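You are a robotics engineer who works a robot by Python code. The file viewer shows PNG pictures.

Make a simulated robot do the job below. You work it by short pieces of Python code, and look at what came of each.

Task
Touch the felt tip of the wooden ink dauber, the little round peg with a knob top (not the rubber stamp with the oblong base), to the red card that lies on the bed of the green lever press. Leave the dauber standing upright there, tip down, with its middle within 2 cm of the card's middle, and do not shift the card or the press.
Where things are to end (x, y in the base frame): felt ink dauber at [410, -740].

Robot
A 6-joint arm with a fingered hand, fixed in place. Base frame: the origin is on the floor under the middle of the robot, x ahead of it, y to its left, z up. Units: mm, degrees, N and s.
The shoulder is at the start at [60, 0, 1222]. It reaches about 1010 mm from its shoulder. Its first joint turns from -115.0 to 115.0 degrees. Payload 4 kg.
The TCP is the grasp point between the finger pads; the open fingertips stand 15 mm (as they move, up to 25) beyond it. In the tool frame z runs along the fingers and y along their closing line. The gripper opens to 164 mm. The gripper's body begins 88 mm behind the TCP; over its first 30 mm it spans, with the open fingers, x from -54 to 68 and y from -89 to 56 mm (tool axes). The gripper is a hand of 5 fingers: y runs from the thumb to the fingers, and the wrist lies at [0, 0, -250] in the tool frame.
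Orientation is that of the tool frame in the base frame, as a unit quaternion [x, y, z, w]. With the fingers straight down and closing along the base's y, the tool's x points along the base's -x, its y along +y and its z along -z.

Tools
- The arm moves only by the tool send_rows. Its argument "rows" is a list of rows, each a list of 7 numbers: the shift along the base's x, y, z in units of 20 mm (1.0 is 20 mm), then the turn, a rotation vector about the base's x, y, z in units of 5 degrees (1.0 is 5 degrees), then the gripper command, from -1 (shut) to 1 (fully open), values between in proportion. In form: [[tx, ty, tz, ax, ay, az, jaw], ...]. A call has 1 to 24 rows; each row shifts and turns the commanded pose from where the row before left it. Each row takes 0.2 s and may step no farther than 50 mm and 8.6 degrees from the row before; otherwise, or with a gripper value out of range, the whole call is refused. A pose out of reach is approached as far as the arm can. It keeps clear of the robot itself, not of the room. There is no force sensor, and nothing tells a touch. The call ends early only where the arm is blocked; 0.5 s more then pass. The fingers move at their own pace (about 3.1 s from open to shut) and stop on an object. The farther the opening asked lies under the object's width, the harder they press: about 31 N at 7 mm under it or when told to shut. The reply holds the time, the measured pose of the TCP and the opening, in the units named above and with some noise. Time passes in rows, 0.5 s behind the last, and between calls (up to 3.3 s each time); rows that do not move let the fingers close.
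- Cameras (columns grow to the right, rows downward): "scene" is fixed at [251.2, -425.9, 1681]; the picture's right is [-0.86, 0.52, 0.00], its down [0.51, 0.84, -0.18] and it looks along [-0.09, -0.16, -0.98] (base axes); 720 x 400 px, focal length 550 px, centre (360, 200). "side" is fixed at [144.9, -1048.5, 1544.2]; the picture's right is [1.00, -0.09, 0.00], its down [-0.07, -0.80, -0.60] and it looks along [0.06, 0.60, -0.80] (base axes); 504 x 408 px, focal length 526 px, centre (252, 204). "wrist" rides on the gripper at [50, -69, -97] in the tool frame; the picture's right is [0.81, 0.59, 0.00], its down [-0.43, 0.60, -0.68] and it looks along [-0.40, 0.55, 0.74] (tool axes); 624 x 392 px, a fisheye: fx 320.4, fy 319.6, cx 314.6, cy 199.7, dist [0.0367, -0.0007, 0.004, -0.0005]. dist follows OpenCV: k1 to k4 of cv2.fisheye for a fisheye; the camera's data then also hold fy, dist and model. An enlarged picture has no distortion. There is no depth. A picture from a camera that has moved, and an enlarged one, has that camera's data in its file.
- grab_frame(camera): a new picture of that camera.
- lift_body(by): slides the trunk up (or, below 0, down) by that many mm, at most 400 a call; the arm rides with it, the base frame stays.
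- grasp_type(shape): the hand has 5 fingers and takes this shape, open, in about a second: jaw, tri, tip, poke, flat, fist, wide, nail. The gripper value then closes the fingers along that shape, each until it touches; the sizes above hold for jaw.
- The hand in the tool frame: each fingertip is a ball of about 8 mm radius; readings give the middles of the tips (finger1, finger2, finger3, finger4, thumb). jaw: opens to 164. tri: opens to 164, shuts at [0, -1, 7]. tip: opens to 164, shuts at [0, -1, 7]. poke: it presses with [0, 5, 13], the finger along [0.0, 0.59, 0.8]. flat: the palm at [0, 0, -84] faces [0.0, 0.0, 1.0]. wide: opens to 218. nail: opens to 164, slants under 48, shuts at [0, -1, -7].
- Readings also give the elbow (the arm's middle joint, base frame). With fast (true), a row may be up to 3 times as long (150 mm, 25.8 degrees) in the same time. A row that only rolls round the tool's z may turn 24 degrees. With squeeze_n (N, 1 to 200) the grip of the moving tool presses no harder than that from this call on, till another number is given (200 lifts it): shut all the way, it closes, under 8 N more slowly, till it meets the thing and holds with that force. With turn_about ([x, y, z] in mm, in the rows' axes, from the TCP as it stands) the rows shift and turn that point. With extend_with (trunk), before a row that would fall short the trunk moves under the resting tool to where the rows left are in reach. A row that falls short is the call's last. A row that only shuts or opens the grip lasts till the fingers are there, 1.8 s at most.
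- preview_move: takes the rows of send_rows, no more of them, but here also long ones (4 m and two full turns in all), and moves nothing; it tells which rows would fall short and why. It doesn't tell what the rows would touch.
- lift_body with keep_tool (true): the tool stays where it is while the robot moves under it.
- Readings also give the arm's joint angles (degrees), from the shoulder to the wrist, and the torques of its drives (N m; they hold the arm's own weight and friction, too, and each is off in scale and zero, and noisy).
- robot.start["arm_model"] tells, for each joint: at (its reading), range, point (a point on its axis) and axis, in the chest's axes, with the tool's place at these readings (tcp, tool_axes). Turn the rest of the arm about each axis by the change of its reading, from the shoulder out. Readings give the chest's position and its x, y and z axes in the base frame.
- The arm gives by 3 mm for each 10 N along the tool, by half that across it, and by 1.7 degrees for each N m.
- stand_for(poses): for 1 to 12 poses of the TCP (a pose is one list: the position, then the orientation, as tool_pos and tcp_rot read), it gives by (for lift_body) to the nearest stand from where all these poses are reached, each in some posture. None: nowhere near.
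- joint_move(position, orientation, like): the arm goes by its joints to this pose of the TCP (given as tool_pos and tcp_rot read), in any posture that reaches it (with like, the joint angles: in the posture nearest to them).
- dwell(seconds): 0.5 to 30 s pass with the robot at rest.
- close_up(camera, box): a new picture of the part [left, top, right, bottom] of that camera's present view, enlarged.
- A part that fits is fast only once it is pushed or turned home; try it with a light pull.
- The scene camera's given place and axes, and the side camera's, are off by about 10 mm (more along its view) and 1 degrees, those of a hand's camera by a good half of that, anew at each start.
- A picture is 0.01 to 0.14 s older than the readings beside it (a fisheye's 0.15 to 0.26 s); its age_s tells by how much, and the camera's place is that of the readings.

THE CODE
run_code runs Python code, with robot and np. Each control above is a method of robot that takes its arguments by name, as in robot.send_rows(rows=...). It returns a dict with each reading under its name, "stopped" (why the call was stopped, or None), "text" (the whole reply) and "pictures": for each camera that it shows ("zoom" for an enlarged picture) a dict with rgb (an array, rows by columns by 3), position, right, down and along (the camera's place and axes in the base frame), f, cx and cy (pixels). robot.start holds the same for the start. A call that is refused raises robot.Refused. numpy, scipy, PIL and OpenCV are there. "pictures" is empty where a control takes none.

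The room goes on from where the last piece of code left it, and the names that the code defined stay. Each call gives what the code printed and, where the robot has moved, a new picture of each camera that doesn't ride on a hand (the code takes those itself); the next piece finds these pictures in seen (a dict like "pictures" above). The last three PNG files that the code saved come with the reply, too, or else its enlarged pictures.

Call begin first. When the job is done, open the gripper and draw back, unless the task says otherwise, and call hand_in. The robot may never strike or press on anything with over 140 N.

Request:
begin()

```text
The code runs in /workdir/runs/start0.
t: 0.0
tool_pos: [-86.7, -479.6, 1033.1]
tcp_rot: [0.0, 1.0, 0.001, 0.0]
opening: 163.9
shape: jaw
fingertips: [[84.1, -27.7, 7.1], [53.1, 73.0, 7.1], [-53.1, 72.5, 7.0], [-85.0, -28.2, 6.8], [-0.7, -90.1, 6.9]]
joint angles: [107.1, 23.3, 0.0, 109.4, 0.0, 47.3, 162.9]
joint torques: [1.99, -17.36, -1.28, -7.08, -0.16, 0.37, 0.04]
elbow: [9.0, -167.6, 1530.0]
trunk travel left (down, up): [-750.0, 240.0]
chest position: [-1.3, -0.8, 1221.3]
chest axes: [[1.0, 0.0002, 0.0009], [-0.0002, 1.0, 0.0009], [-0.0009, -0.0009, 1.0]]
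at 0 s; pictures: scene, side
```

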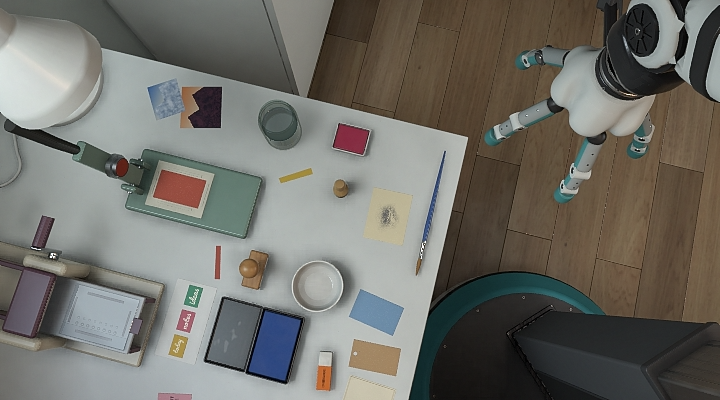

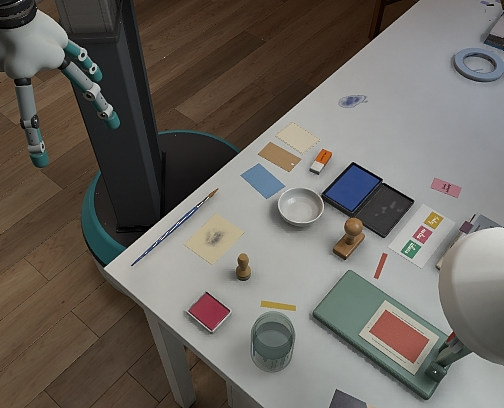

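```python
from PIL import Image
import json
print({k:v for k,v in robot.start.items() if k not in ('pictures',)})
for k,p in robot.start['pictures'].items():
    print(k,{a:b for a,b in p.items() if a!='rgb'})
def save(p,name): Image.fromarray(p['rgb'].astype(np.uint8)).save(name)
r=robot.close_up(camera='scene',box=[0,100,280,260]); save(r['pictures']['zoom'],'a.png'); print(r['text'])
r=robot.close_up(camera='side',box=[300,220,504,408]); save(r['pictures']['zoom'],'b.png'); print(r['text'])
r=robot.close_up(camera='side',box=[203,235,283,300]); save(r['pictures']['zoom'],'c.png'); print(r['text']); zs=r['pictures']['zoom']
print({a:b for a,b in zs.items() if a!='rgb'})
```

```text
{'stopped': None, 'text': 't: 0.0\ntool_pos: [-86.7, -479.6, 1033.1]\ntcp_rot: [0.0, 1.0, 0.001, 0.0]\nopening: 163.9\nshape: jaw\nfingertips: [[84.1, -27.7, 7.1], [53.1, 73.0, 7.1], [-53.1, 72.5, 7.0], [-85.0, -28.2, 6.8], [-0.7, -90.1, 6.9]]\njoint angles: [107.1, 23.3, 0.0, 109.4, 0.0, 47.3, 162.9]\njoint torques: [1.99, -17.36, -1.28, -7.08, -0.16, 0.37, 0.04]\nelbow: [9.0, -167.6, 1530.0]\ntrunk travel left (down, up): [-750.0, 240.0]\nchest position: [-1.3, -0.8, 1221.3]\nchest axes: [[1.0, 0.0002, 0.0009], [-0.0002, 1.0, 0.0009], [-0.0009, -0.0009, 1.0]]', 't': 0.0, 'tool_pos': [-86.7, -479.6, 1033.1], 'tcp_rot': [0.0, 1.0, 0.001, 0.0], 'opening': 163.9, 'shape': 'jaw', 'fingertips': [[84.1, -27.7, 7.1], [53.1, 73.0, 7.1], [-53.1, 72.5, 7.0], [-85.0, -28.2, 6.8], [-0.7, -90.1, 6.9]], 'joint angles': [107.1, 23.3, 0.0, 109.4, 0.0, 47.3, 162.9], 'joint torques': [1.99, -17.36, -1.28, -7.08, -0.16, 0.37, 0.04], 'elbow': [9.0, -167.6, 1530.0], 'trunk travel left (down, up)': [-750.0, 240.0], 'chest position': [-1.3, -0.8, 1221.3], 'chest axes': [[1.0, 0.0002, 0.0009], [-0.0002, 1.0, 0.0009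], [-0.0009, -0.0009, 1.0]], 'arm_model': {'at': [107.05, 23.33, 0.0, 109.4, -0.01, 47.28, 162.94], 'range': [[-112.0, 112.0], [-18.0, 155.0], [0.0, 0.0], [2.0, 147.0], [-164.0, 164.0], [-81.0, 81.0], [-172.0, 172.0]], 'point': [[61.0, 1.0, -99.7], [61.0, 1.1, 0.3], [48.8, -38.9, 97.5], [9.9, -166.4, 309.0], [-25.8, -282.5, 250.0], [-85.2, -475.8, 63.7], [-85.2, -475.8, -6.3]], 'axis': [[-0.0009, -0.0009, -1.0], [0.956, -0.2932, -0.0006], [0.0, 0.0, 0.0], [0.956, -0.2932, -0.0006], [-0.216, -0.7029, -0.6777], [0.9561, -0.2931, -0.0006], [-0.0009, -0.0008, -1.0]], 'slides': [False, False, False, False, False, False, False], 'tcp': [-85.4, -476.0, -186.3], 'tool_axes': [[-1.0, -0.0003, 0.0009], [-0.0003, 1.0, -0.0008], [-0.0009, -0.0008, -1.0]]}}
scene {'position': array([ 251.2, -425.9, 1681. ]), 'right': array([-0.8568,  0.5156,  0.    ]), 'down': array([ 0.5069,  0.8423, -0.1834]), 'along': array([-0.0946, -0.1572, -0.983 ]), 'f': 549.5, 'cx': 360.0, 'cy': 200.0, 'age_s': 0.116}
wrist {'position': array([-137.3, -547.5, 1130.7]), 'right': array([-8.082e-01,  5.889e-01, -5.000e-04]), 'down': array([0.4325, 0.5941, 0.6783]), 'along': array([ 0.3997,  0.5479, -0.7348]), 'f': 320.4, 'cx': 314.6, 'cy': 199.7, 'fy': 319.6, 'dist': array([ 0.0367, -0.0007,  0.004 , -0.0005]), 'model': 'fisheye', 'age_s': 0.208}
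side {'position': array([  144.9, -1048.5,  1544.2]), 'right': array([ 0.9957, -0.0923,  0.    ]), 'down': array([-0.0738, -0.7956, -0.6014]), 'along': array([ 0.0555,  0.5988, -0.799 ]), 'f': 526.0, 'cx': 252.0, 'cy': 204.0, 'age_s': 0.106}
2.50 times; it has an f, cx and cy of its own
2.17 times; it has an f, cx and cy of its own
6.28 times; it has an f, cx and cy of its own
{'position': array([  144.9, -1048.5,  1544.2]), 'right': array([ 0.9957, -0.0923,  0.    ]), 'down': array([-0.0738, -0.7956, -0.6014]), 'along': array([ 0.0555,  0.5988, -0.799 ]), 'f': 3301.9, 'cx': 308.5, 'cy': -194.6, 'age_s': 0.106}
at 0 s; pictures: a.png, b.png, c.png
```

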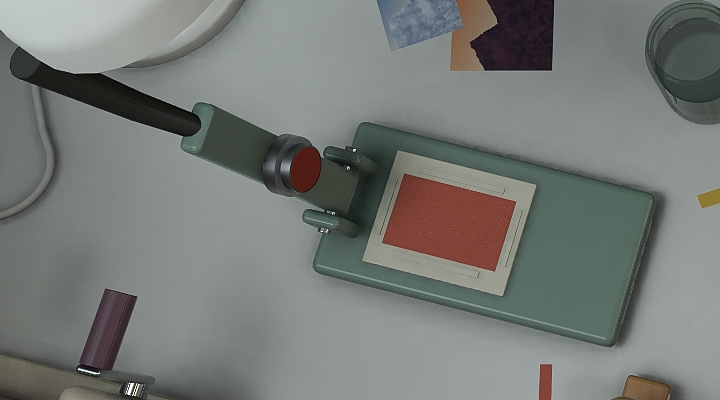

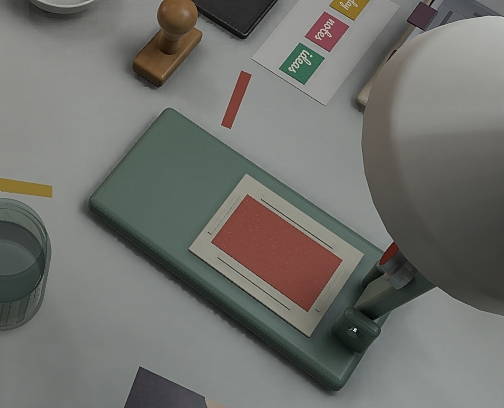

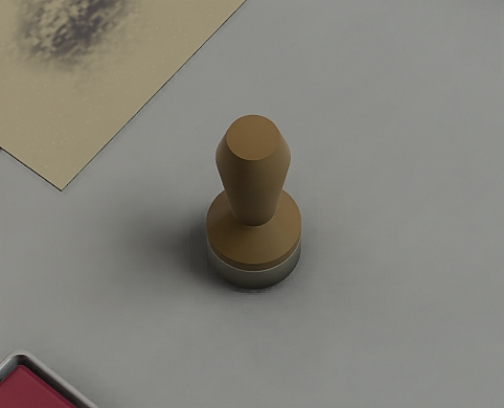

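```python
r=robot.close_up(camera='scene',box=[290,155,398,215]); save(r['pictures']['zoom'],'a.png'); zc=r['pictures']['zoom']
print({a:b for a,b in zc.items() if a!='rgb'})
r=robot.close_up(camera='scene',box=[110,145,272,235]); save(r['pictures']['zoom'],'b.png'); zc2=r['pictures']['zoom']
print({a:b for a,b in zc2.items() if a!='rgb'})
r=robot.close_up(camera='side',box=[350,280,476,382]); save(r['pictures']['zoom'],'c.png'); zs2=r['pictures']['zoom']
print({a:b for a,b in zs2.items() if a!='rgb'})
import cv2
def ray(p,u,v):
    if p.get('model')=='fisheye':
        K=np.array([[p['f'],0,p['cx']],[0,p['fy'],p['cy']],[0,0,1.]])
        x,y=cv2.fisheye.undistortPoints(np.array([[[u,v]]],float),K,np.array(p['dist'],float))[0,0]
    else:
        x,y=(u-p['cx'])/p['f'],(v-p['cy'])/p['f']
    d=np.array(p['along'])+x*np.array(p['right'])+y*np.array(p['down'])
    return np.array(p['position'],float),d/np.linalg.norm(d)
def tri(*obs):
    A=np.zeros((3,3));b=np.zeros(3);rs=[ray(*o) for o in obs]
    for o,d in rs:
        M=np.eye(3)-np.outer(d,d);A+=M;b+=M@o
    X=np.linalg.solve(A,b)
    return X.round(1),[round(float(np.linalg.norm(np.cross(X-o,d))),1) for o,d in rs]
def onz(p,u,v,z):
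    o,d=ray(p,u,v);return (o+d*(z-o[2])/d[2]).round(1)
def proj(p,X):
    d=np.array(X,float)-p['position'];c=np.array([d@p['right'],d@p['down'],d@p['along']])
    if p.get('model')=='fisheye':
        K=np.array([[p['f'],0,p['cx']],[0,p['fy'],p['cy']],[0,0,1.]])
        return cv2.fisheye.distortPoints(np.array([[c[:2]/c[2]]]),K,np.array(p['dist'],float))[0,0].round(1)
    return np.array([p['cx']+p['f']*c[0]/c[2],p['cy']+p['f']*c[1]/c[2]]).round(1)
S0=robot.start['pictures']['scene'];D0=robot.start['pictures']['side']
print('table corner',tri((S0,467,138),(D0,104,268)))
print('brush tip',tri((S0,417,275),(D0,219,188)))
print('brush end',tri((S0,444,151),(D0,131,265)))
print('yellow',tri((S0,296,175.5),(D0,278,305.5)))
print('red strip',tri((S0,218,262),(D0,381,265.5)))
print('dauber',tri((S0,340.5,186),(zs,252,137)))
print('card',tri((S0,180,189),(D0,399,337)))
```

```text
{'position': array([ 251.2, -425.9, 1681. ]), 'right': array([-0.8568,  0.5156,  0.    ]), 'down': array([ 0.5069,  0.8423, -0.1834]), 'along': array([-0.0946, -0.1572, -0.983 ]), 'f': 3663.3, 'cx': 466.7, 'cy': 300.0, 'age_s': 0.116}
{'position': array([ 251.2, -425.9, 1681. ]), 'right': array([-0.8568,  0.5156,  0.    ]), 'down': array([ 0.5069,  0.8423, -0.1834]), 'along': array([-0.0946, -0.1572, -0.983 ]), 'f': 2442.2, 'cx': 1111.1, 'cy': 244.4, 'age_s': 0.116}
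{'position': array([  144.9, -1048.5,  1544.2]), 'right': array([ 0.9957, -0.0923,  0.    ]), 'down': array([-0.0738, -0.7956, -0.6014]), 'along': array([ 0.0555,  0.5988, -0.799 ]), 'f': 2104.2, 'cx': -392.0, 'cy': -304.0, 'age_s': 0.106}
table corner (array([ -61.1, -571.9,  754.6]), [5.3, 5.3])
brush tip (array([ 143.3, -415.2,  757. ]), [3.2, 3.2])
brush end (array([ -13.7, -572.2,  757.7]), [6.1, 6.1])
yellow (array([ 228.9, -667.8,  752. ]), [5.8, 5.8])
red strip (array([ 417. , -606.3,  747.9]), [5.3, 5.3])
dauber (array([ 176.9, -601.6,  804.8]), [5.3, 5.3])
card (array([ 409.4, -744.7,  765.6]), [6.3, 6.3])
at 0 s; pictures: a.png, b.png, c.png
```

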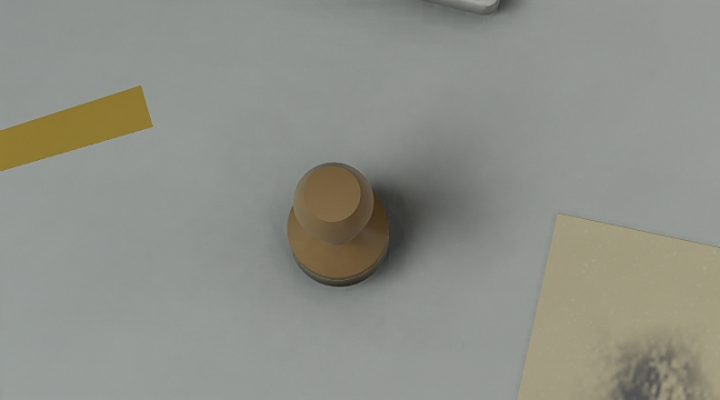

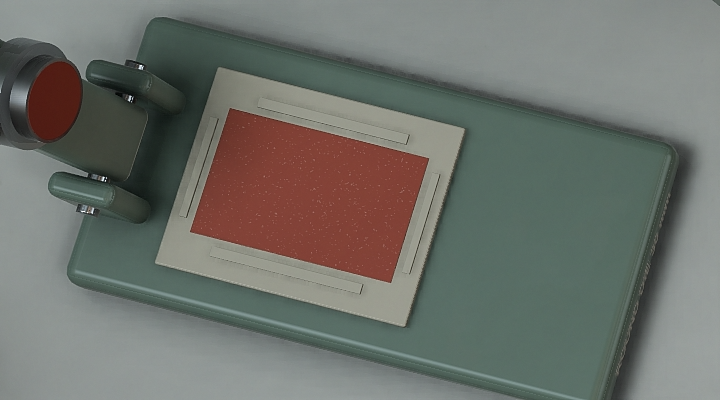

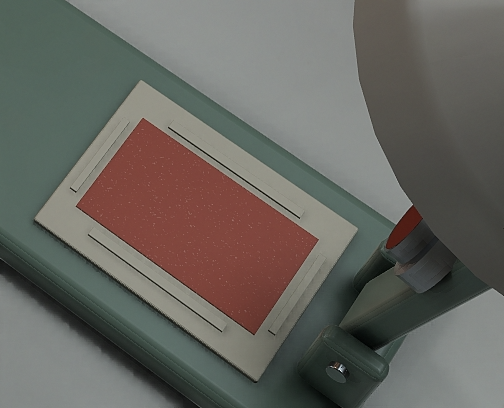

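```python
print('dauber top',tri((zc,332,193),(zs,252,137)))
for a,b in [((230,108),(255,336)),((429,158),(76,206)),((392,283),(142,117)),((190,232),(319,239))]:
    print('card corner',tri((zc2,*a),(zs2,*b)))
print('hinge bolt',tri((zc2,135,65),(zs2,337,372)))
print('red die',tri((zc2,54,101),(zs2,406,226)))
print('lamp',tri((S0,42,66),(D0,508,298)))
print('glass top',tri((S0,278,121),(D0,273,334)))
print('stamp top',tri((S0,248,268),(D0,353,227)))
r=robot.close_up(camera='scene',box=[0,0,260,200]); save(r['pictures']['zoom'],'a.png'); zl=r['pictures']['zoom']
r=robot.grab_frame(camera='wrist'); save(r['pictures']['wrist'],'b.png'); W0=r['pictures']['wrist']
r=robot.close_up(camera='side',box=[380,200,504,408]); save(r['pictures']['zoom'],'c.png'); zl2=r['pictures']['zoom']
```

```text
dauber top (array([ 176.6, -604.2,  809.2]), [5.2, 5.2])
card corner (array([ 419.4, -789.9,  768.9]), [6.4, 6.4])
card corner (array([ 363.5, -733.2,  769.8]), [6.1, 6.1])
card corner (array([ 398.6, -698. ,  768.7]), [6.0, 6.0])
card corner (array([ 454.7, -754.6,  768.6]), [6.4, 6.4])
hinge bolt (array([ 437.5, -813.4,  792.3]), [6.8, 6.8])
red die (array([ 452.1, -786.9,  858.4]), [7.6, 7.6])
lamp (array([ 419.5, -840.8, 1086.5]), [7.6, 7.6])
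glass top (array([ 209.7, -744.8,  819.8]), [6.0, 6.0])
stamp top (array([ 368.7, -561.7,  808.1]), [6.5, 6.5])
at 0 s; pictures: a.png, b.png, c.png
```

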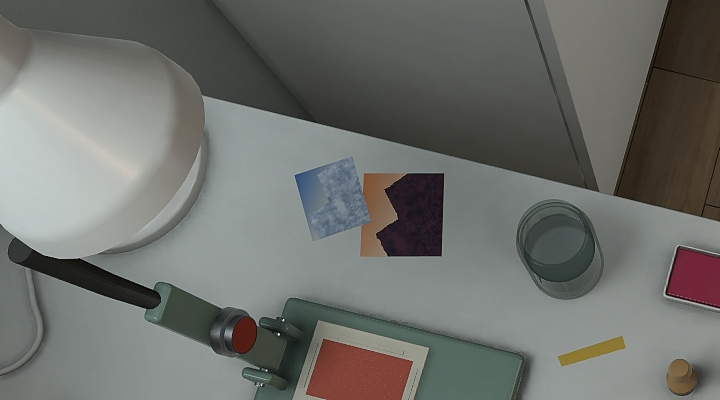

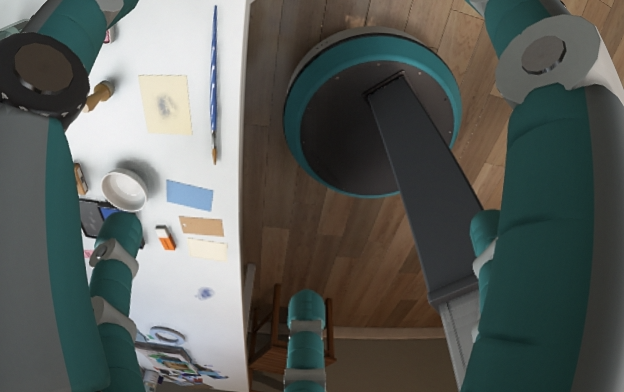

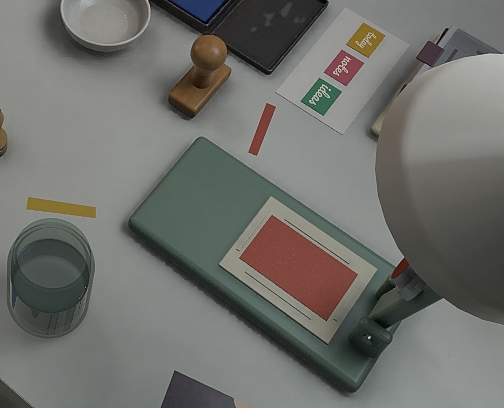

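```python
from scipy.spatial.transform import Rotation as Rot
def brief(r): print('t',r['t'],'pos',r['tool_pos'],'rot',r['tcp_rot'],'open',r['opening'],'stopped',r['stopped'],'\n tips',r['fingertips'],'\n q',r['joint angles'])
def jaw(op): return op/164*2-1
for sh in ['tri','tip']:
    r=robot.grasp_type(shape=sh); print(sh); brief(r)
    for op in [50,19]:
        r=robot.send_rows(rows=[[0,0,0,0,0,0,jaw(op)]]*2); brief(r)
    r1=robot.close_up(camera='scene',box=[470,0,720,220]); save(r1['pictures']['zoom'],sh+'_s.png')
r1=robot.grab_frame(camera='wrist'); save(r1['pictures']['wrist'],'w.png')
```

```text
tri
t 0.9 pos [-87.1, -479.7, 1033.2] rot [0.0, 1.0, 0.001, 0.001] open 163.9 stopped None 
 tips [[111.6, -35.6, -8.7], [53.1, 73.0, 7.1], [-53.1, 72.5, 7.0], [-110.3, -35.6, -9.5], [-0.7, -90.1, 6.9]] 
 q [107.1, 23.4, 0.0, 109.3, 0.0, 47.4, 162.9]
t 4.4 pos [-86.4, -477.0, 1034.7] rot [0.0, 1.0, 0.001, 0.001] open 50.5 stopped None 
 tips [[113.4, -36.5, -11.1], [19.3, 26.6, 5.7], [-17.9, 27.2, 6.0], [-113.5, -37.1, -11.0], [-0.4, -33.6, 6.8]] 
 q [107.0, 23.1, 0.0, 109.6, 0.0, 47.3, 163.0]
t 6.1 pos [-86.7, -477.1, 1034.9] rot [0.0, 1.0, 0.001, 0.001] open 18.8 stopped None 
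 tips [[109.6, -35.7, -7.8], [10.0, 13.2, 5.5], [-9.8, 15.1, 6.1], [-110.2, -36.6, -7.4], [0.1, -16.6, 6.5]] 
 q [107.0, 23.2, 0.0, 109.5, 0.0, 47.4, 162.9]
tip
t 7.0 pos [-86.7, -477.1, 1034.9] rot [0.0, 1.0, 0.001, 0.001] open 155.3 stopped None 
 tips [[109.6, -35.7, -7.8], [51.3, 70.7, 9.0], [-52.0, 70.9, 8.1], [-110.2, -36.6, -7.4], [0.3, -89.2, 7.2]] 
 q [107.0, 23.2, 0.0, 109.5, 0.0, 47.4, 162.9]
t 10.1 pos [-86.7, -477.1, 1034.9] rot [0.0, 1.0, 0.001, 0.001] open 49.0 stopped None 
 tips [[111.1, -36.1, -8.4], [19.3, 25.5, 6.5], [-19.2, 25.9, 7.2], [-110.2, -36.6, -7.4], [0.2, -32.7, 6.5]] 
 q [107.0, 23.2, 0.0, 109.5, 0.0, 47.4, 162.9]
t 11.6 pos [-86.7, -477.1, 1034.9] rot [0.0, 1.0, 0.001, 0.001] open 18.8 stopped None 
 tips [[110.2, -35.3, -8.0], [10.4, 13.3, 6.0], [-8.6, 13.0, 6.0], [-110.2, -36.6, -7.4], [-0.2, -16.6, 6.2]] 
 q [107.0, 23.2, 0.0, 109.5, 0.0, 47.4, 162.9]
at 12 s; pictures: scene, side, tri_s.png, tip_s.png, w.png
```

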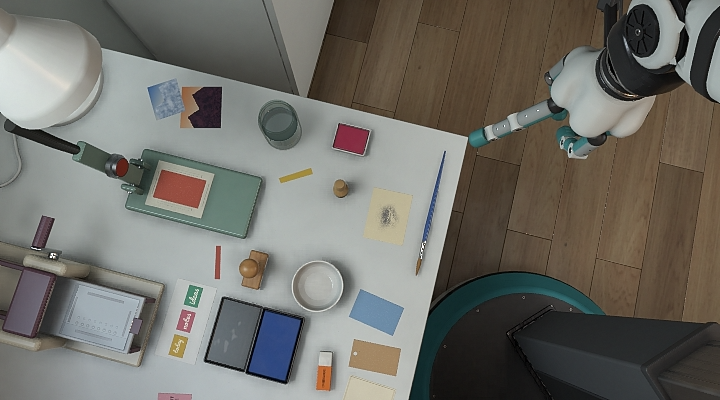

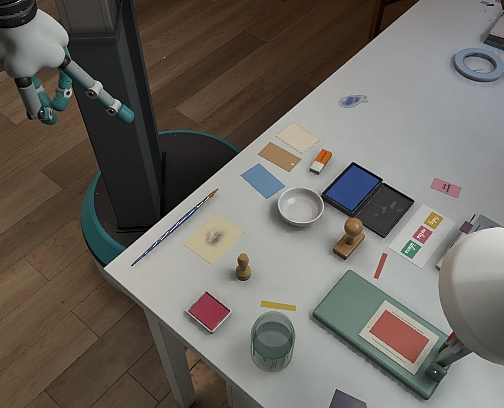

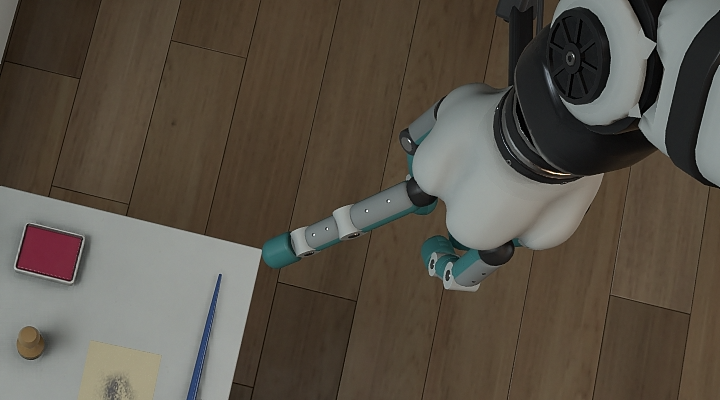

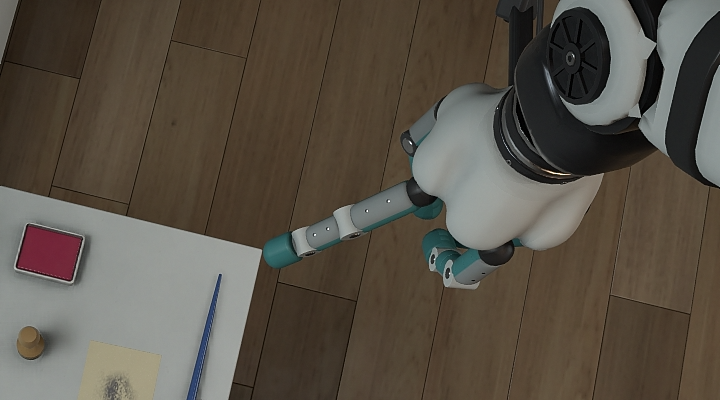

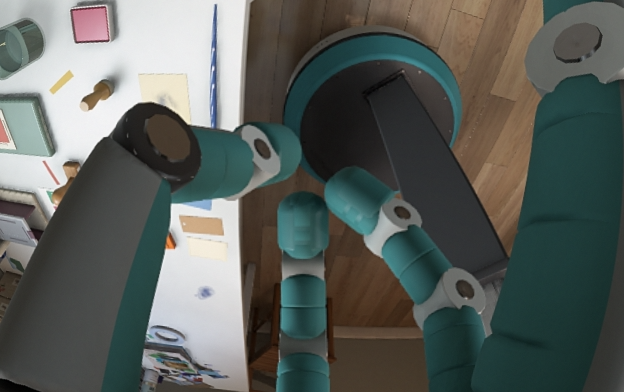

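```python
r=robot.grasp_type(shape='jaw')
cur={'r':r,'g':jaw(45)}
def upd(r): cur['r']=r; return r
def pose(): return np.array(cur['r']['tool_pos'],float),Rot.from_quat(cur['r']['tcp_rot'])
def ori(az,tilt,roll=0):
    a,t=np.radians([az,tilt]);f=np.array([np.cos(a),np.sin(a),0]);Z=np.array([0,0,1.])
    z=-Z*np.cos(t)+f*np.sin(t);y=f*np.cos(t)+Z*np.sin(t);x=np.cross(y,z)
    return Rot.from_matrix(np.c_[x,y,z])*Rot.from_euler('z',roll,degrees=True)
def mkrows(P,R,step=20,astep=5,g=None,frm=None):
    p0,R0=pose() if frm is None else frm
    if R is None: R=R0
    d=np.array(P,float)-p0;w=np.degrees((R*R0.inv()).as_rotvec())
    n=int(max(1,np.ceil(np.linalg.norm(d)/step),np.ceil(np.linalg.norm(w)/astep)))
    g=cur['g'] if g is None else g
    return [list(map(float,[*(d/n/20),*(w/n/5),g]))]*n
def send(rows,**k):
    for i in range(0,len(rows),24):
        r=upd(robot.send_rows(rows=rows[i:i+24],**k))
        if r['stopped']: print('STOPPED',r['text']); break
    cur['g']=rows[-1][6]
    return r
def go(P,R=None,step=20,astep=5,g=None,**k): return send(mkrows(P,R,step,astep,g),**k)
r=send([[0,0,0,0,0,0,jaw(45)]]*2)
r=send([[0,0,0,0,0,163/20/5,jaw(45)]]*20); brief(r)
print(robot.preview_move(rows=mkrows([150,-560,950],ori(-79,22),1000,100))['text'])
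print(robot.stand_for(poses=[[177,-604,800,*ori(-79,22).as_quat()],[410,-740,815,*ori(-65,22).as_quat()],[410,-740,880,*ori(-65,22).as_quat()]])['text'])
r1=robot.grab_frame(camera='wrist'); save(r1['pictures']['wrist'],'w.png')
```

```text
t 20.2 pos [-86.3, -477.4, 1035.0] rot [0.989, -0.147, 0.002, -0.002] open 45.5 stopped None 
 tips [[28.9, -9.5, 5.8], [16.5, 23.6, 6.1], [-18.8, 25.1, 6.7], [-28.3, -9.4, 6.1], [0.4, -29.7, 5.8]] 
 q [107.0, 23.2, 0.0, 109.4, 0.2, 47.6, -0.3]
every row is in reach
fingertips at the last pose, as now bent (base frame): [[177.0, -548.0, 941.0], [171.0, -580.0, 953.0], [137.0, -588.0, 954.0], [121.0, -559.0, 941.0], [145.0, -534.0, 933.0]]
by: None
at 20 s; pictures: scene, side, w.png
```

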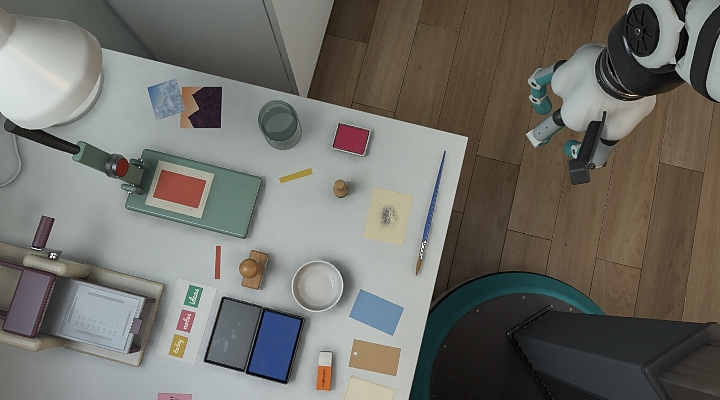

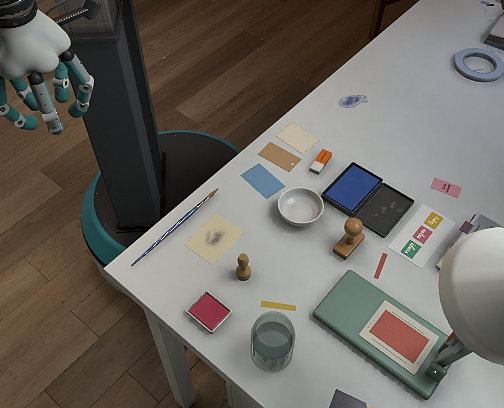

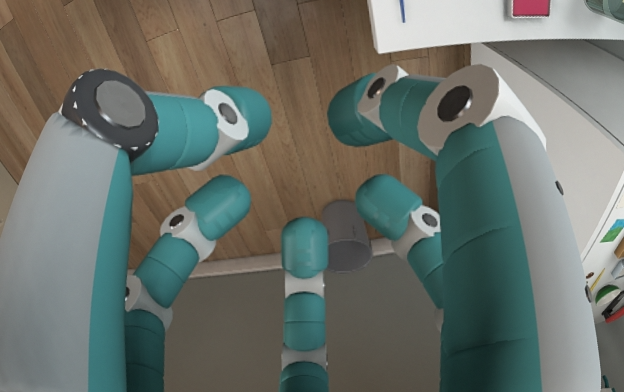

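```python
for name,P,az in [('pick',[177,-604,800],-79),('place',[410,-740,815],-65),('above',[410,-740,880],-65)]:
    for t in [0,10,15,20,25,30,35,40,45]:
        a=robot.stand_for(poses=[[*P,*map(float,ori(az,t).as_quat())]])['text']
        b=robot.preview_move(rows=mkrows(P,ori(az,t),1000,100))['text']
        print(name,t,a,'|',b.split('fingertips')[0].replace('\n',' ')[:330])
```

```text
pick 0 by: -100.0 | every row is in reach 
pick 10 by: 0.0 | every row is in reach 
pick 15 by: 0.0 | every row is in reach 
pick 20 by: 0.0 | every row is in reach 
pick 25 by: 0.0 | every row is in reach 
pick 30 by: 0.0 | would fall short: row 1 (row 1: the arm can't take that pose from this posture; short by 90.0 mm and 10.0 degrees; another posture of the arm reaches the last pose; with extend_with the robot looks for a place from which the rows are in reach) 
pick 35 by: 0.0 | would fall short: row 1 (row 1: the arm can't take that pose from this posture; short by 126.0 mm and 15.0 degrees; another posture of the arm reaches the last pose; with extend_with the robot looks for a place from which the rows are in reach) 
pick 40 by: 0.0 | would fall short: row 1 (row 1: the arm can't take that pose from this posture; short by 158.0 mm and 20.0 degrees; another posture of the arm reaches the last pose; with extend_with the robot looks for a place from which the rows are in reach) 
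pick 45 by: 0.0 | would fall short: row 1 (row 1: the arm can't take that pose from this posture; short by 181.0 mm and 26.0 degrees; another posture of the arm reaches the last pose; with extend_with the robot looks for a place from which the rows are in reach) 
place 0 by: None | would fall short: row 1 (row 1: the arm is stretched; short by 90.0 mm and 6.0 degrees; no clear posture reaches the last pose from here; with extend_with the robot looks for a place from which the rows are in reach) 
place 10 by: None | would fall short: row 1 (row 1: the arm is stretched; short by 39.0 mm and 3.0 degrees; no clear posture reaches the last pose from here; it does with the tool turned by [-27.0, -13.0, 0.0] degrees about the base axes; with extend_with the robot looks for a place from which the rows are in reach) 
place 15 by: None | would fall short: row 1 (row 1: the arm is stretched; short by 11.0 mm and 1.0 degrees; the last pose is in reach with the trunk moved by -50.0 mm; with extend_with the robot looks for a place from which the rows are in reach) 
place 20 by: None | every row is in reach 
place 25 by: -100.0 | every row is in reach 
place 30 by: -100.0 | every row is in reach 
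place 35 by: -200.0 | every row is in reach 
place 40 by: -200.0 | every row is in reach 
place 45 by: -200.0 | would fall short: row 1 (row 1: the arm can't take that pose from this posture; short by 139.0 mm and 14.0 degrees; another posture of the arm reaches the last pose; with extend_with the robot looks for a place from which the rows are in reach) 
above 0 by: None | would fall short: row 1 (row 1: the arm is stretched; short by 78.0 mm and 5.0 degrees; no clear posture reaches the last pose from here; it does with the tool turned by [-27.0, -13.0, 0.0] degrees about the base axes; with extend_with the robot looks for a place from which the rows are in reach) 
above 10 by: None | would fall short: row 1 (row 1: the arm is stretched; short by 24.0 mm and 2.0 degrees; no clear posture reaches the last pose from here; it does with the tool turned by [-27.0, -13.0, 0.0] degrees about the base axes; with extend_with the robot looks for a place from which the rows are in reach) 
above 15 by: None | every row is in reach 
above 20 by: None | every row is in reach 
above 25 by: -100.0 | every row is in reach 
above 30 by: -100.0 | every row is in reach 
above 35 by: -100.0 | every row is in reach 
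above 40 by: -100.0 | every row is in reach 
above 45 by: -100.0 | every row is in reach
at 20 s; pictures: scene, side
```

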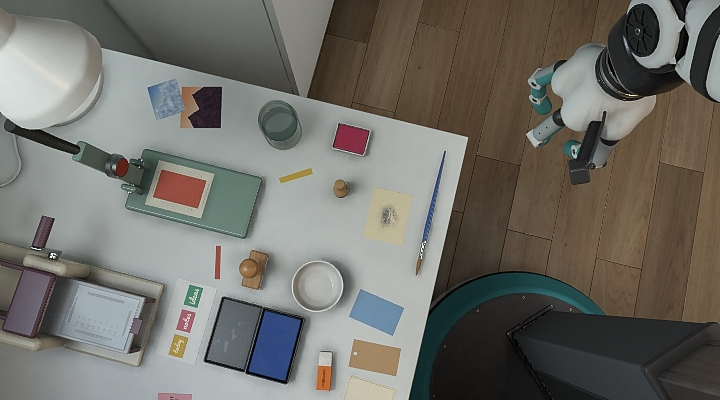

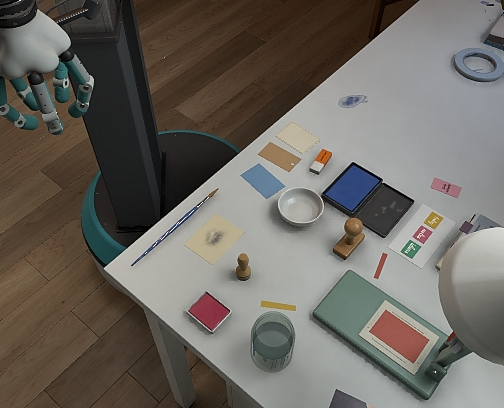

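```python
r=upd(robot.lift_body(by=-180,keep_tool=True)); print(r['text'])
rows=mkrows([150,-570,960],ori(-79,10),20,4)
print(robot.preview_move(rows=rows)['text'])
r=send(rows); brief(r)
views=[]
def shot(name=None):
    robot.dwell(seconds=0.5)
    rr=robot.grab_frame(camera='wrist'); p=rr['pictures']['wrist']
    r=upd(robot.dwell(seconds=0.5))
    p['tool']=pose(); p['tips']=np.array(r['fingertips'])
    views.append(p)
    if name: Image.fromarray(p['rgb'].astype(np.uint8)).resize((1248,784),Image.BICUBIC).save(name)
    return p
p=shot('w.png')
```

```text
t: 23.4
tool_pos: [-86.2, -476.4, 1034.6]
tcp_rot: [0.989, -0.148, 0.002, -0.002]
opening: 45.5
shape: jaw
fingertips: [[28.9, -9.5, 5.8], [16.5, 23.6, 6.1], [-18.8, 25.1, 6.7], [-28.3, -9.4, 6.1], [0.4, -29.7, 5.8]]
joint angles: [107.0, 10.7, 0.0, 98.4, 0.1, 71.1, 0.0]
joint torques: [1.86, -14.21, -1.57, -8.42, -0.15, 0.36, 0.05]
elbow: [27.7, -99.2, 1383.2]
trunk travel left (down, up): [-570.0, 420.0]
chest position: [-0.6, -1.1, 1041.5]
chest axes: [[1.0, 0.0, 0.0008], [0.0, 1.0, 0.0007], [-0.0008, -0.0007, 1.0]]
every row is in reach
fingertips at the last pose, as now bent (base frame): [[177.0, -558.0, 953.0], [172.0, -592.0, 959.0], [137.0, -599.0, 959.0], [121.0, -568.0, 953.0], [145.0, -543.0, 949.0]]
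t 27.3 pos [150.6, -569.5, 960.8] rot [0.992, 0.093, 0.006, 0.09] open 45.5 stopped None 
 tips [[28.9, -9.5, 5.8], [17.0, 25.6, 6.4], [-18.8, 25.1, 6.7], [-28.3, -9.4, 6.1], [0.4, -29.7, 5.8]] 
 q [81.0, 19.8, 0.0, 98.0, 0.0, 51.9, -1.8]
at 28 s; pictures: scene, side, w.png
```

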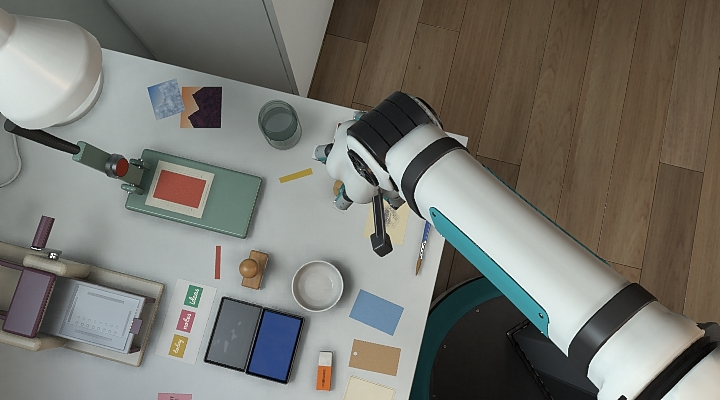

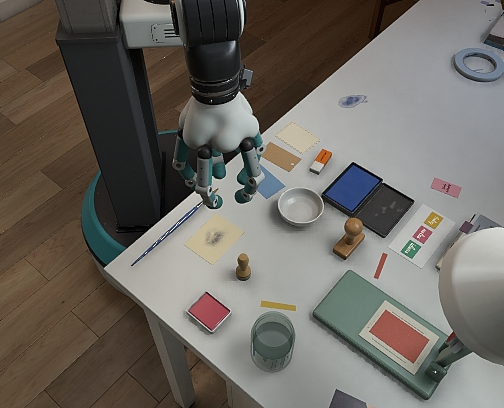

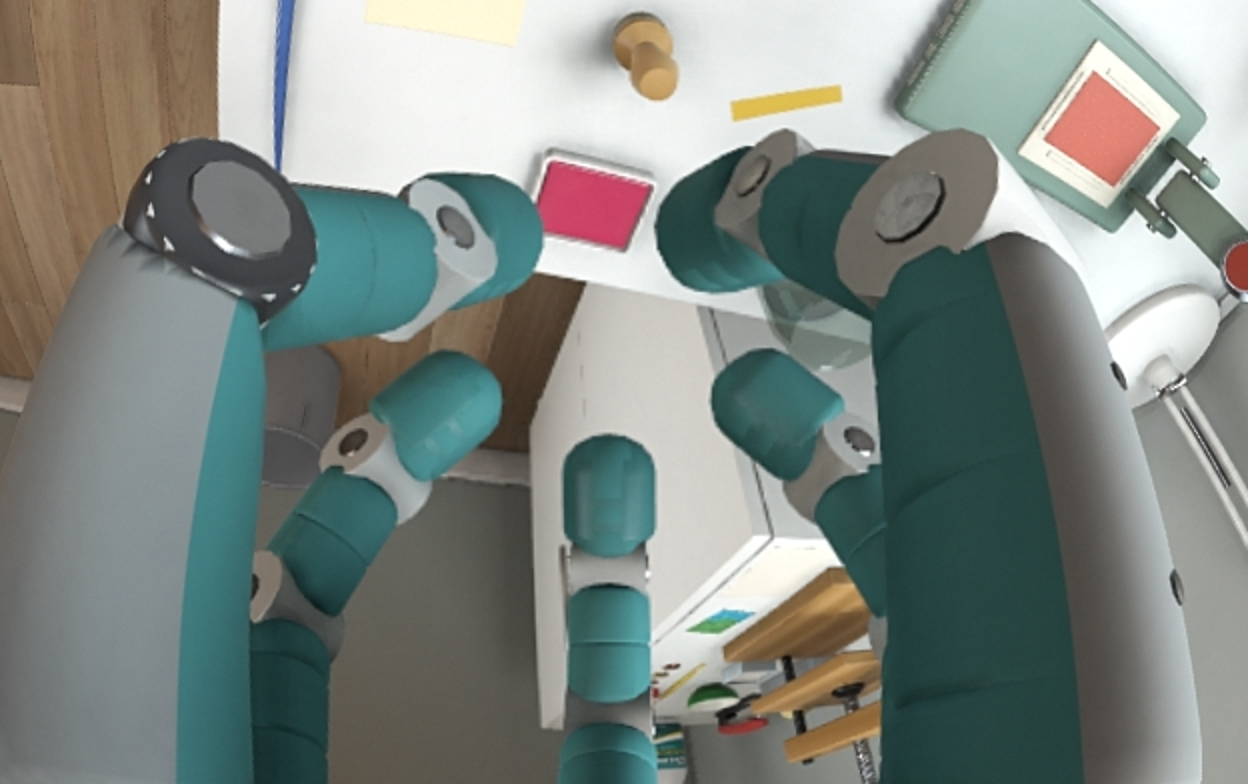

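```python
fixed=[]
def fixshot():
    d={'tool':pose(),'tips':np.array(cur['r']['fingertips'])}
    for c in ['scene','side']: d[c]=robot.grab_frame(camera=c)['pictures'][c]
    fixed.append(d); return d
fixshot()
plan=[([170,-500,925],ori(-79,0,0)),([130,-560,925],ori(-79,0,-45)),([240,-560,930],ori(-70,5,-30)),([270,-560,930],ori(-70,0,35))]
for P,R in plan:
    rows=mkrows(P,R,20,5,g=1.0)
    pv=robot.preview_move(rows=rows)['text']
    if not pv.startswith('every'): print(pv); continue
    r=send(rows); robot.dwell(seconds=1.5); shot(); fixshot(); brief(cur['r'])
im=np.vstack([np.hstack([views[1]['rgb'],views[2]['rgb']]),np.hstack([views[3]['rgb'],views[4]['rgb']])])
Image.fromarray(im.astype(np.uint8)).save('w.png')
```

```text
t 32.2 pos [170.9, -500.5, 924.6] rot [0.995, 0.098, 0.001, -0.003] open 163.8 stopped None 
 tips [[85.0, -28.2, 6.8], [52.8, 72.6, 7.3], [-52.7, 71.9, 7.2], [-86.3, -27.2, 7.2], [0.1, -90.0, 7.4]] 
 q [77.6, 19.1, 0.0, 103.8, 0.1, 57.3, 1.2]
t 37.0 pos [128.8, -562.4, 925.4] rot [0.883, 0.469, 0.001, 0.002] open 163.8 stopped None 
 tips [[85.0, -28.2, 6.8], [52.8, 72.6, 7.3], [-52.7, 71.9, 7.2], [-86.3, -27.2, 7.2], [0.1, -90.0, 7.4]] 
 q [83.0, 26.6, 0.0, 92.9, 0.2, 60.3, -49.0]
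t 41.0 pos [241.0, -558.8, 929.2] rot [0.905, 0.423, -0.003, 0.044] open 163.8 stopped None 
 tips [[85.0, -28.2, 6.8], [52.8, 72.6, 7.3], [-52.7, 71.9, 7.2], [-86.3, -27.2, 7.2], [0.1, -90.0, 7.4]] 
 q [72.1, 26.3, 0.0, 92.7, 0.2, 55.8, -32.3]
t 46.8 pos [269.3, -560.9, 930.1] rot [0.991, -0.131, 0.001, 0.001] open 163.8 stopped None 
 tips [[85.0, -28.2, 6.8], [52.8, 72.6, 7.3], [-52.7, 71.9, 7.2], [-86.3, -27.2, 7.2], [0.1, -90.0, 7.4]] 
 q [69.5, 31.2, 0.0, 84.8, 0.0, 63.8, 35.6]
at 47 s; pictures: scene, side, w.png
```

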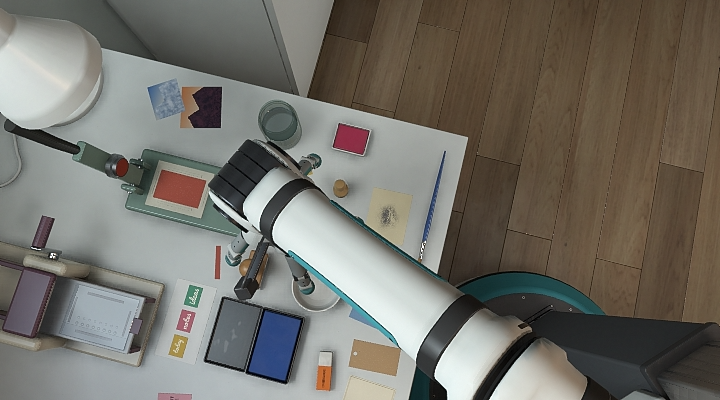

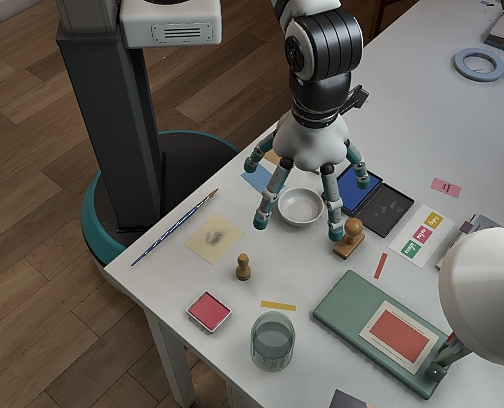

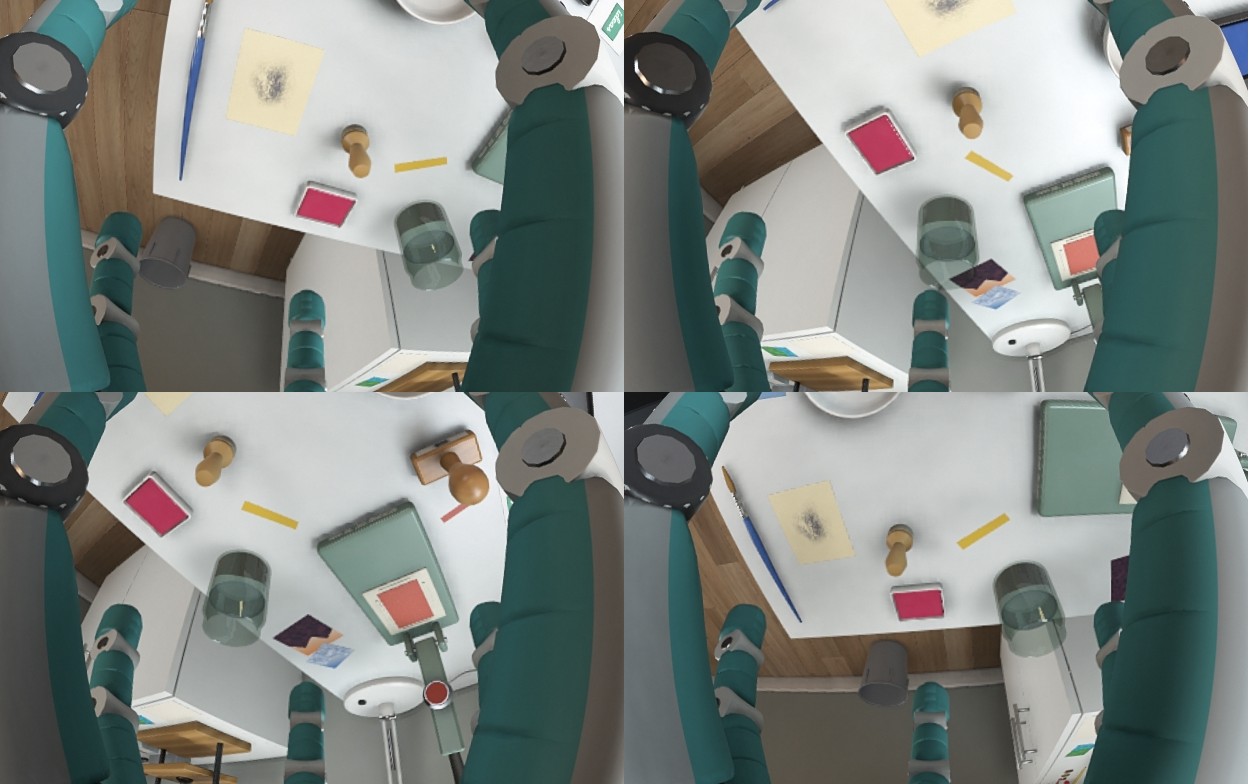

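```python
def rays(p,uv):
    uv=np.array(uv,float).reshape(-1,2)
    if p.get('model')=='fisheye':
        K=np.array([[p['f'],0,p['cx']],[0,p['fy'],p['cy']],[0,0,1.]])
        xy=cv2.fisheye.undistortPoints(uv[:,None,:],K,np.array(p['dist'],float))[:,0]
    else: xy=(uv-[p['cx'],p['cy']])/p['f']
    return np.array(p['along'])+xy[:,:1]*np.array(p['right'])+xy[:,1:]*np.array(p['down'])
def projs(p,X):
    d=np.array(X,float).reshape(-1,3)-p['position'];c=np.c_[d@p['right'],d@p['down'],d@p['along']]
    if p.get('model')=='fisheye':
        r=np.hypot(c[:,0],c[:,1]);th=np.arctan2(r,c[:,2]);k=p['dist']
        td=th*(1+k[0]*th**2+k[1]*th**4+k[2]*th**6+k[3]*th**8)
        return np.c_[p['cx']+p['f']*td*c[:,0]/r,p['cy']+p['fy']*td*c[:,1]/r]
    return np.c_[p['cx']+p['f']*c[:,0]/c[:,2],p['cy']+p['f']*c[:,1]/c[:,2]]
def ortho(p,C,half=70,res=0.35):
    n=int(2*half/res);g=(np.arange(n)-(n-1)/2)*res
    X,Y=np.meshgrid(C[0]+g,C[1]-g)
    uv=projs(p,np.c_[X.ravel(),Y.ravel(),np.full(X.size,C[2])]).astype(np.float32)-0.5
    return cv2.remap(p['rgb'].astype(np.uint8),uv[:,0].reshape(n,n),uv[:,1].reshape(n,n),cv2.INTER_CUBIC),X,Y
cams=[S0,D0]+views[:5]
rowsim=[]
for C in [(229,-668,752),(125,-665,765),(409,-744,769),(92,-540,752)]:
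    rowsim.append(np.hstack([cv2.resize(ortho(p,C,80)[0],(200,200),interpolation=cv2.INTER_AREA) for p in cams]))
Image.fromarray(np.vstack(rowsim)).save('a.png')
crops=[];cropo=[]
for p in views[:5]:
    u,v=projs(p,[177,-604,785])[0];u0,v0=int(u)-35,max(0,int(v)-40)
    cropo.append((u0,v0));crops.append(cv2.resize(p['rgb'][v0:v0+80,u0:u0+70].astype(np.uint8),None,fx=4,fy=4,interpolation=cv2.INTER_CUBIC))
print(cropo);Image.fromarray(np.hstack(crops)).save('b.png')
```

```text
[(302, 8), (331, 126), (314, 92), (188, 50), (252, 131)]
at 47 s; pictures: a.png, b.png
```

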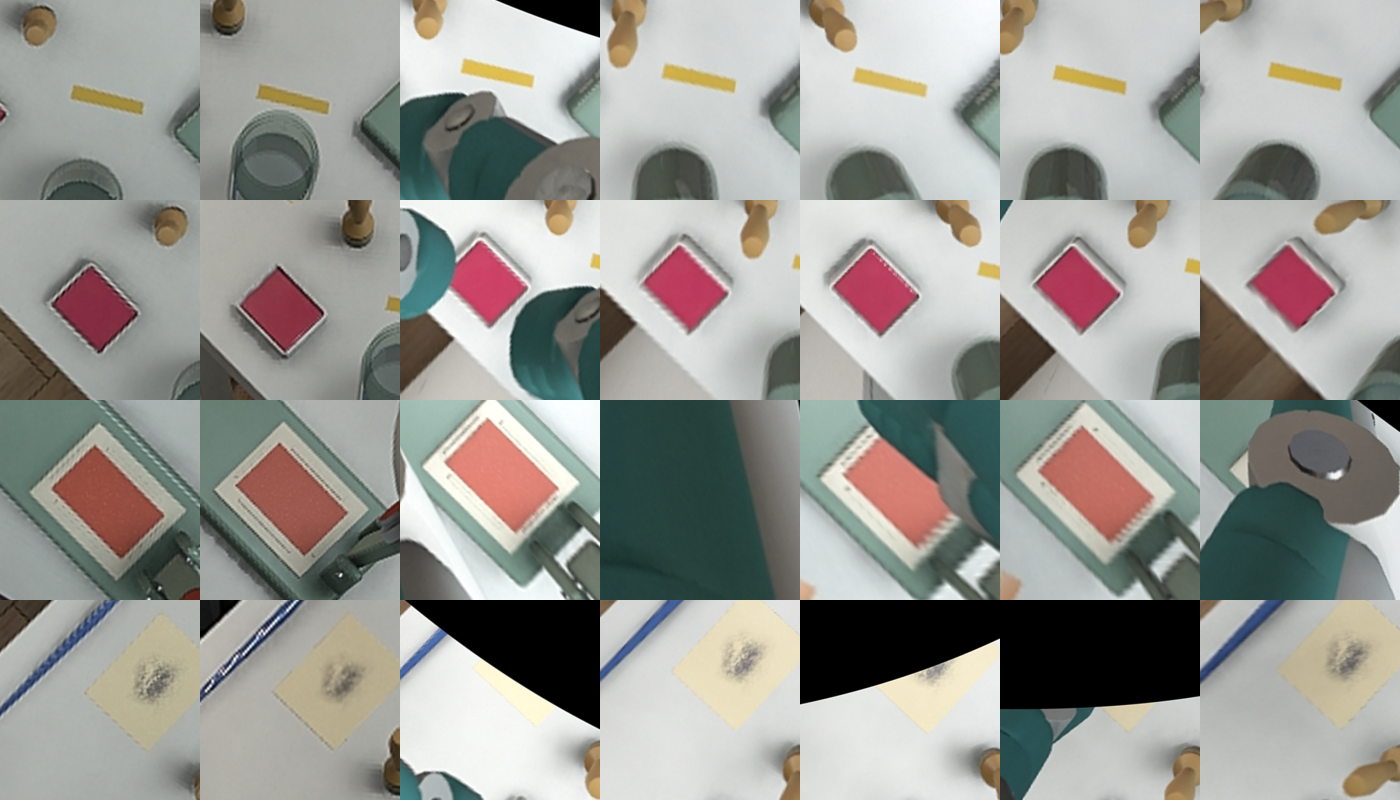

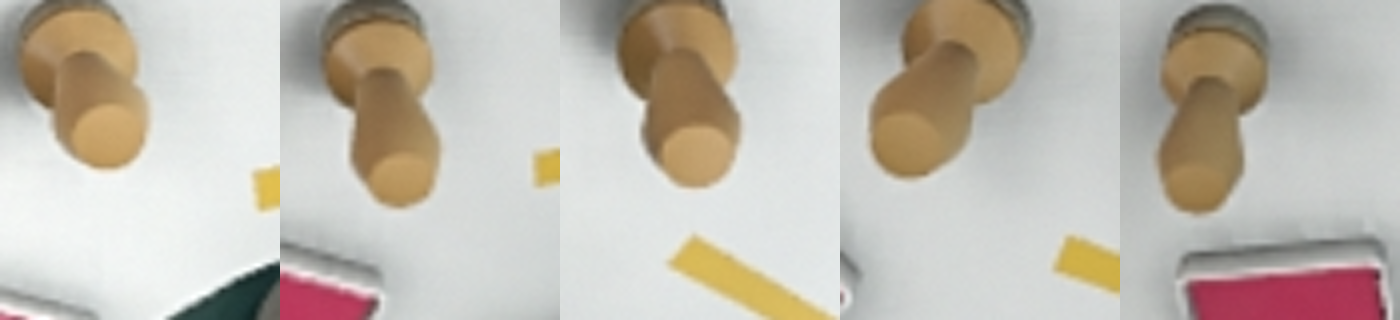

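```python
from scipy.optimize import least_squares
from scipy import ndimage as ndi
def centroid(p,C,kind,half=80):
    im,X,Y=ortho(p,C,half);f=im.astype(float);R_,G_,B_=f[...,0],f[...,1],f[...,2];s=f.sum(2)+1
    sc={'y':(R_+G_-2*B_)/s-3*np.abs(R_-G_-0.13*R_)/s*0.5,'p':(R_-G_)/s,'c':(R_-G_)/s}[kind]
    th={'y':0.15,'p':0.2,'c':0.11}[kind]
    lab,n=ndi.label(sc>th);best=None
    for i in range(1,n+1):
        m=ndi.binary_fill_holes(lab==i)
        if m.sum()<2000: continue
        c=np.array([X[m].mean(),Y[m].mean(),C[2]]);d=np.linalg.norm(c-C)
        if best is None or d<best[0]: best=(d,c,m.sum()*0.35**2)
    return best
obs=[]
for name,C,kind,idx in [('y',(229,-660,752),'y',range(7)),('p',(118,-660,765),'p',[0,1,3,4,5,6]),('c',(409,-738,769),'c',[0,1,2,5])]:
    for i in idx:
        b=centroid(cams[i],np.array(C,float),kind);print(name,i,b[1].round(1),round(b[2]))
        obs.append((name,i,projs(cams[i],b[1])[0]))
for j,(u,v) in enumerate([(107,138),(399-280,180),(696-560,157),(906-840,145),(1196-1120,188)]):
    obs.append(('d',2+j,np.array([cropo[j][0]+u/4,cropo[j][1]+v/4])))
obs.append(('d',0,np.array([290+332/6.6667,155+193/6.6667])));obs.append(('d',1,np.array([203+(252-308.5)/3301.9*526+49,204+(137+194.6)/3301.9*526])))
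# cream corner from ortho mosaic
for i,(u,v) in enumerate([(149,751),(336,750),(538,726),(735,735),(926,734),(1134,732),(1339,729)]):
    obs.append(('k',i,projs(cams[i],[92+(u-200*i-100)*0.8,-540-(v-700)*0.8,752])[0]))
p=views[0];P,R=p['tool'];print(projs(p,P+R.apply(p['tips']))*2)
p=views[1];P,R=p['tool'];print(projs(p,P+R.apply(p['tips'])))
cr=[];fo=[]
for d in fixed:
    P,R=d['tool'];T=P+R.apply(d['tips']);uv=projs(d['side'],T);c=uv.mean(0).astype(int)-[80,60]
    im=cv2.resize(d['side']['rgb'][c[1]:c[1]+120,c[0]:c[0]+160].astype(np.uint8),None,fx=3,fy=3,interpolation=cv2.INTER_CUBIC)
    for q in uv: cv2.circle(im,tuple(((q-c)*3).astype(int)),2,(255,0,0),-1)
    cr.append(im);fo.append(c)
print(fo)
Image.fromarray(np.vstack([np.hstack(cr[:3]),np.hstack(cr[3:]+[cr[0]*0])])).save('a.png')
```

```text
y 0 [ 234.3 -668.   752. ] 605
y 1 [ 222.9 -667.6  752. ] 610
y 2 [ 226.4 -646.8  752. ] 617
y 3 [ 227.7 -650.7  752. ] 637
y 4 [ 220.3 -654.   752. ] 608
y 5 [ 220.4 -651.9  752. ] 632
y 6 [ 232.4 -649.5  752. ] 638
p 0 [ 120.9 -672.3  765. ] 2310
p 1 [ 110.6 -672.5  765. ] 2234
p 3 [ 112.9 -655.2  765. ] 2184
p 4 [ 105.1 -657.9  765. ] 2215
p 5 [ 107.1 -655.8  765. ] 2198
p 6 [ 119.3 -654.9  765. ] 2192
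c 0 [ 415.4 -745.6  769. ] 3875
c 1 [ 402.5 -743.4  769. ] 3788
c 2 [ 410.3 -724.5  769. ] 3888
c 5 [ 406.  -731.5  769. ] 4005
[[718.63125257 259.83275203]
 [753.17906866 398.68319644]
 [621.54602592 460.46405067]
 [493.58426535 393.66992446]
 [529.5598133  261.68236311]]
[[472.94492126   7.9591454 ]
 [477.26979577 220.36353713]
 [312.98339693 288.96888234]
 [149.78488662 221.74938319]
 [151.82556808   8.31562081]]
[array([145, 125]), array([156, 106]), array([131, 139]), array([205, 131]), array([224, 129])]
at 47 s; pictures: a.png
```

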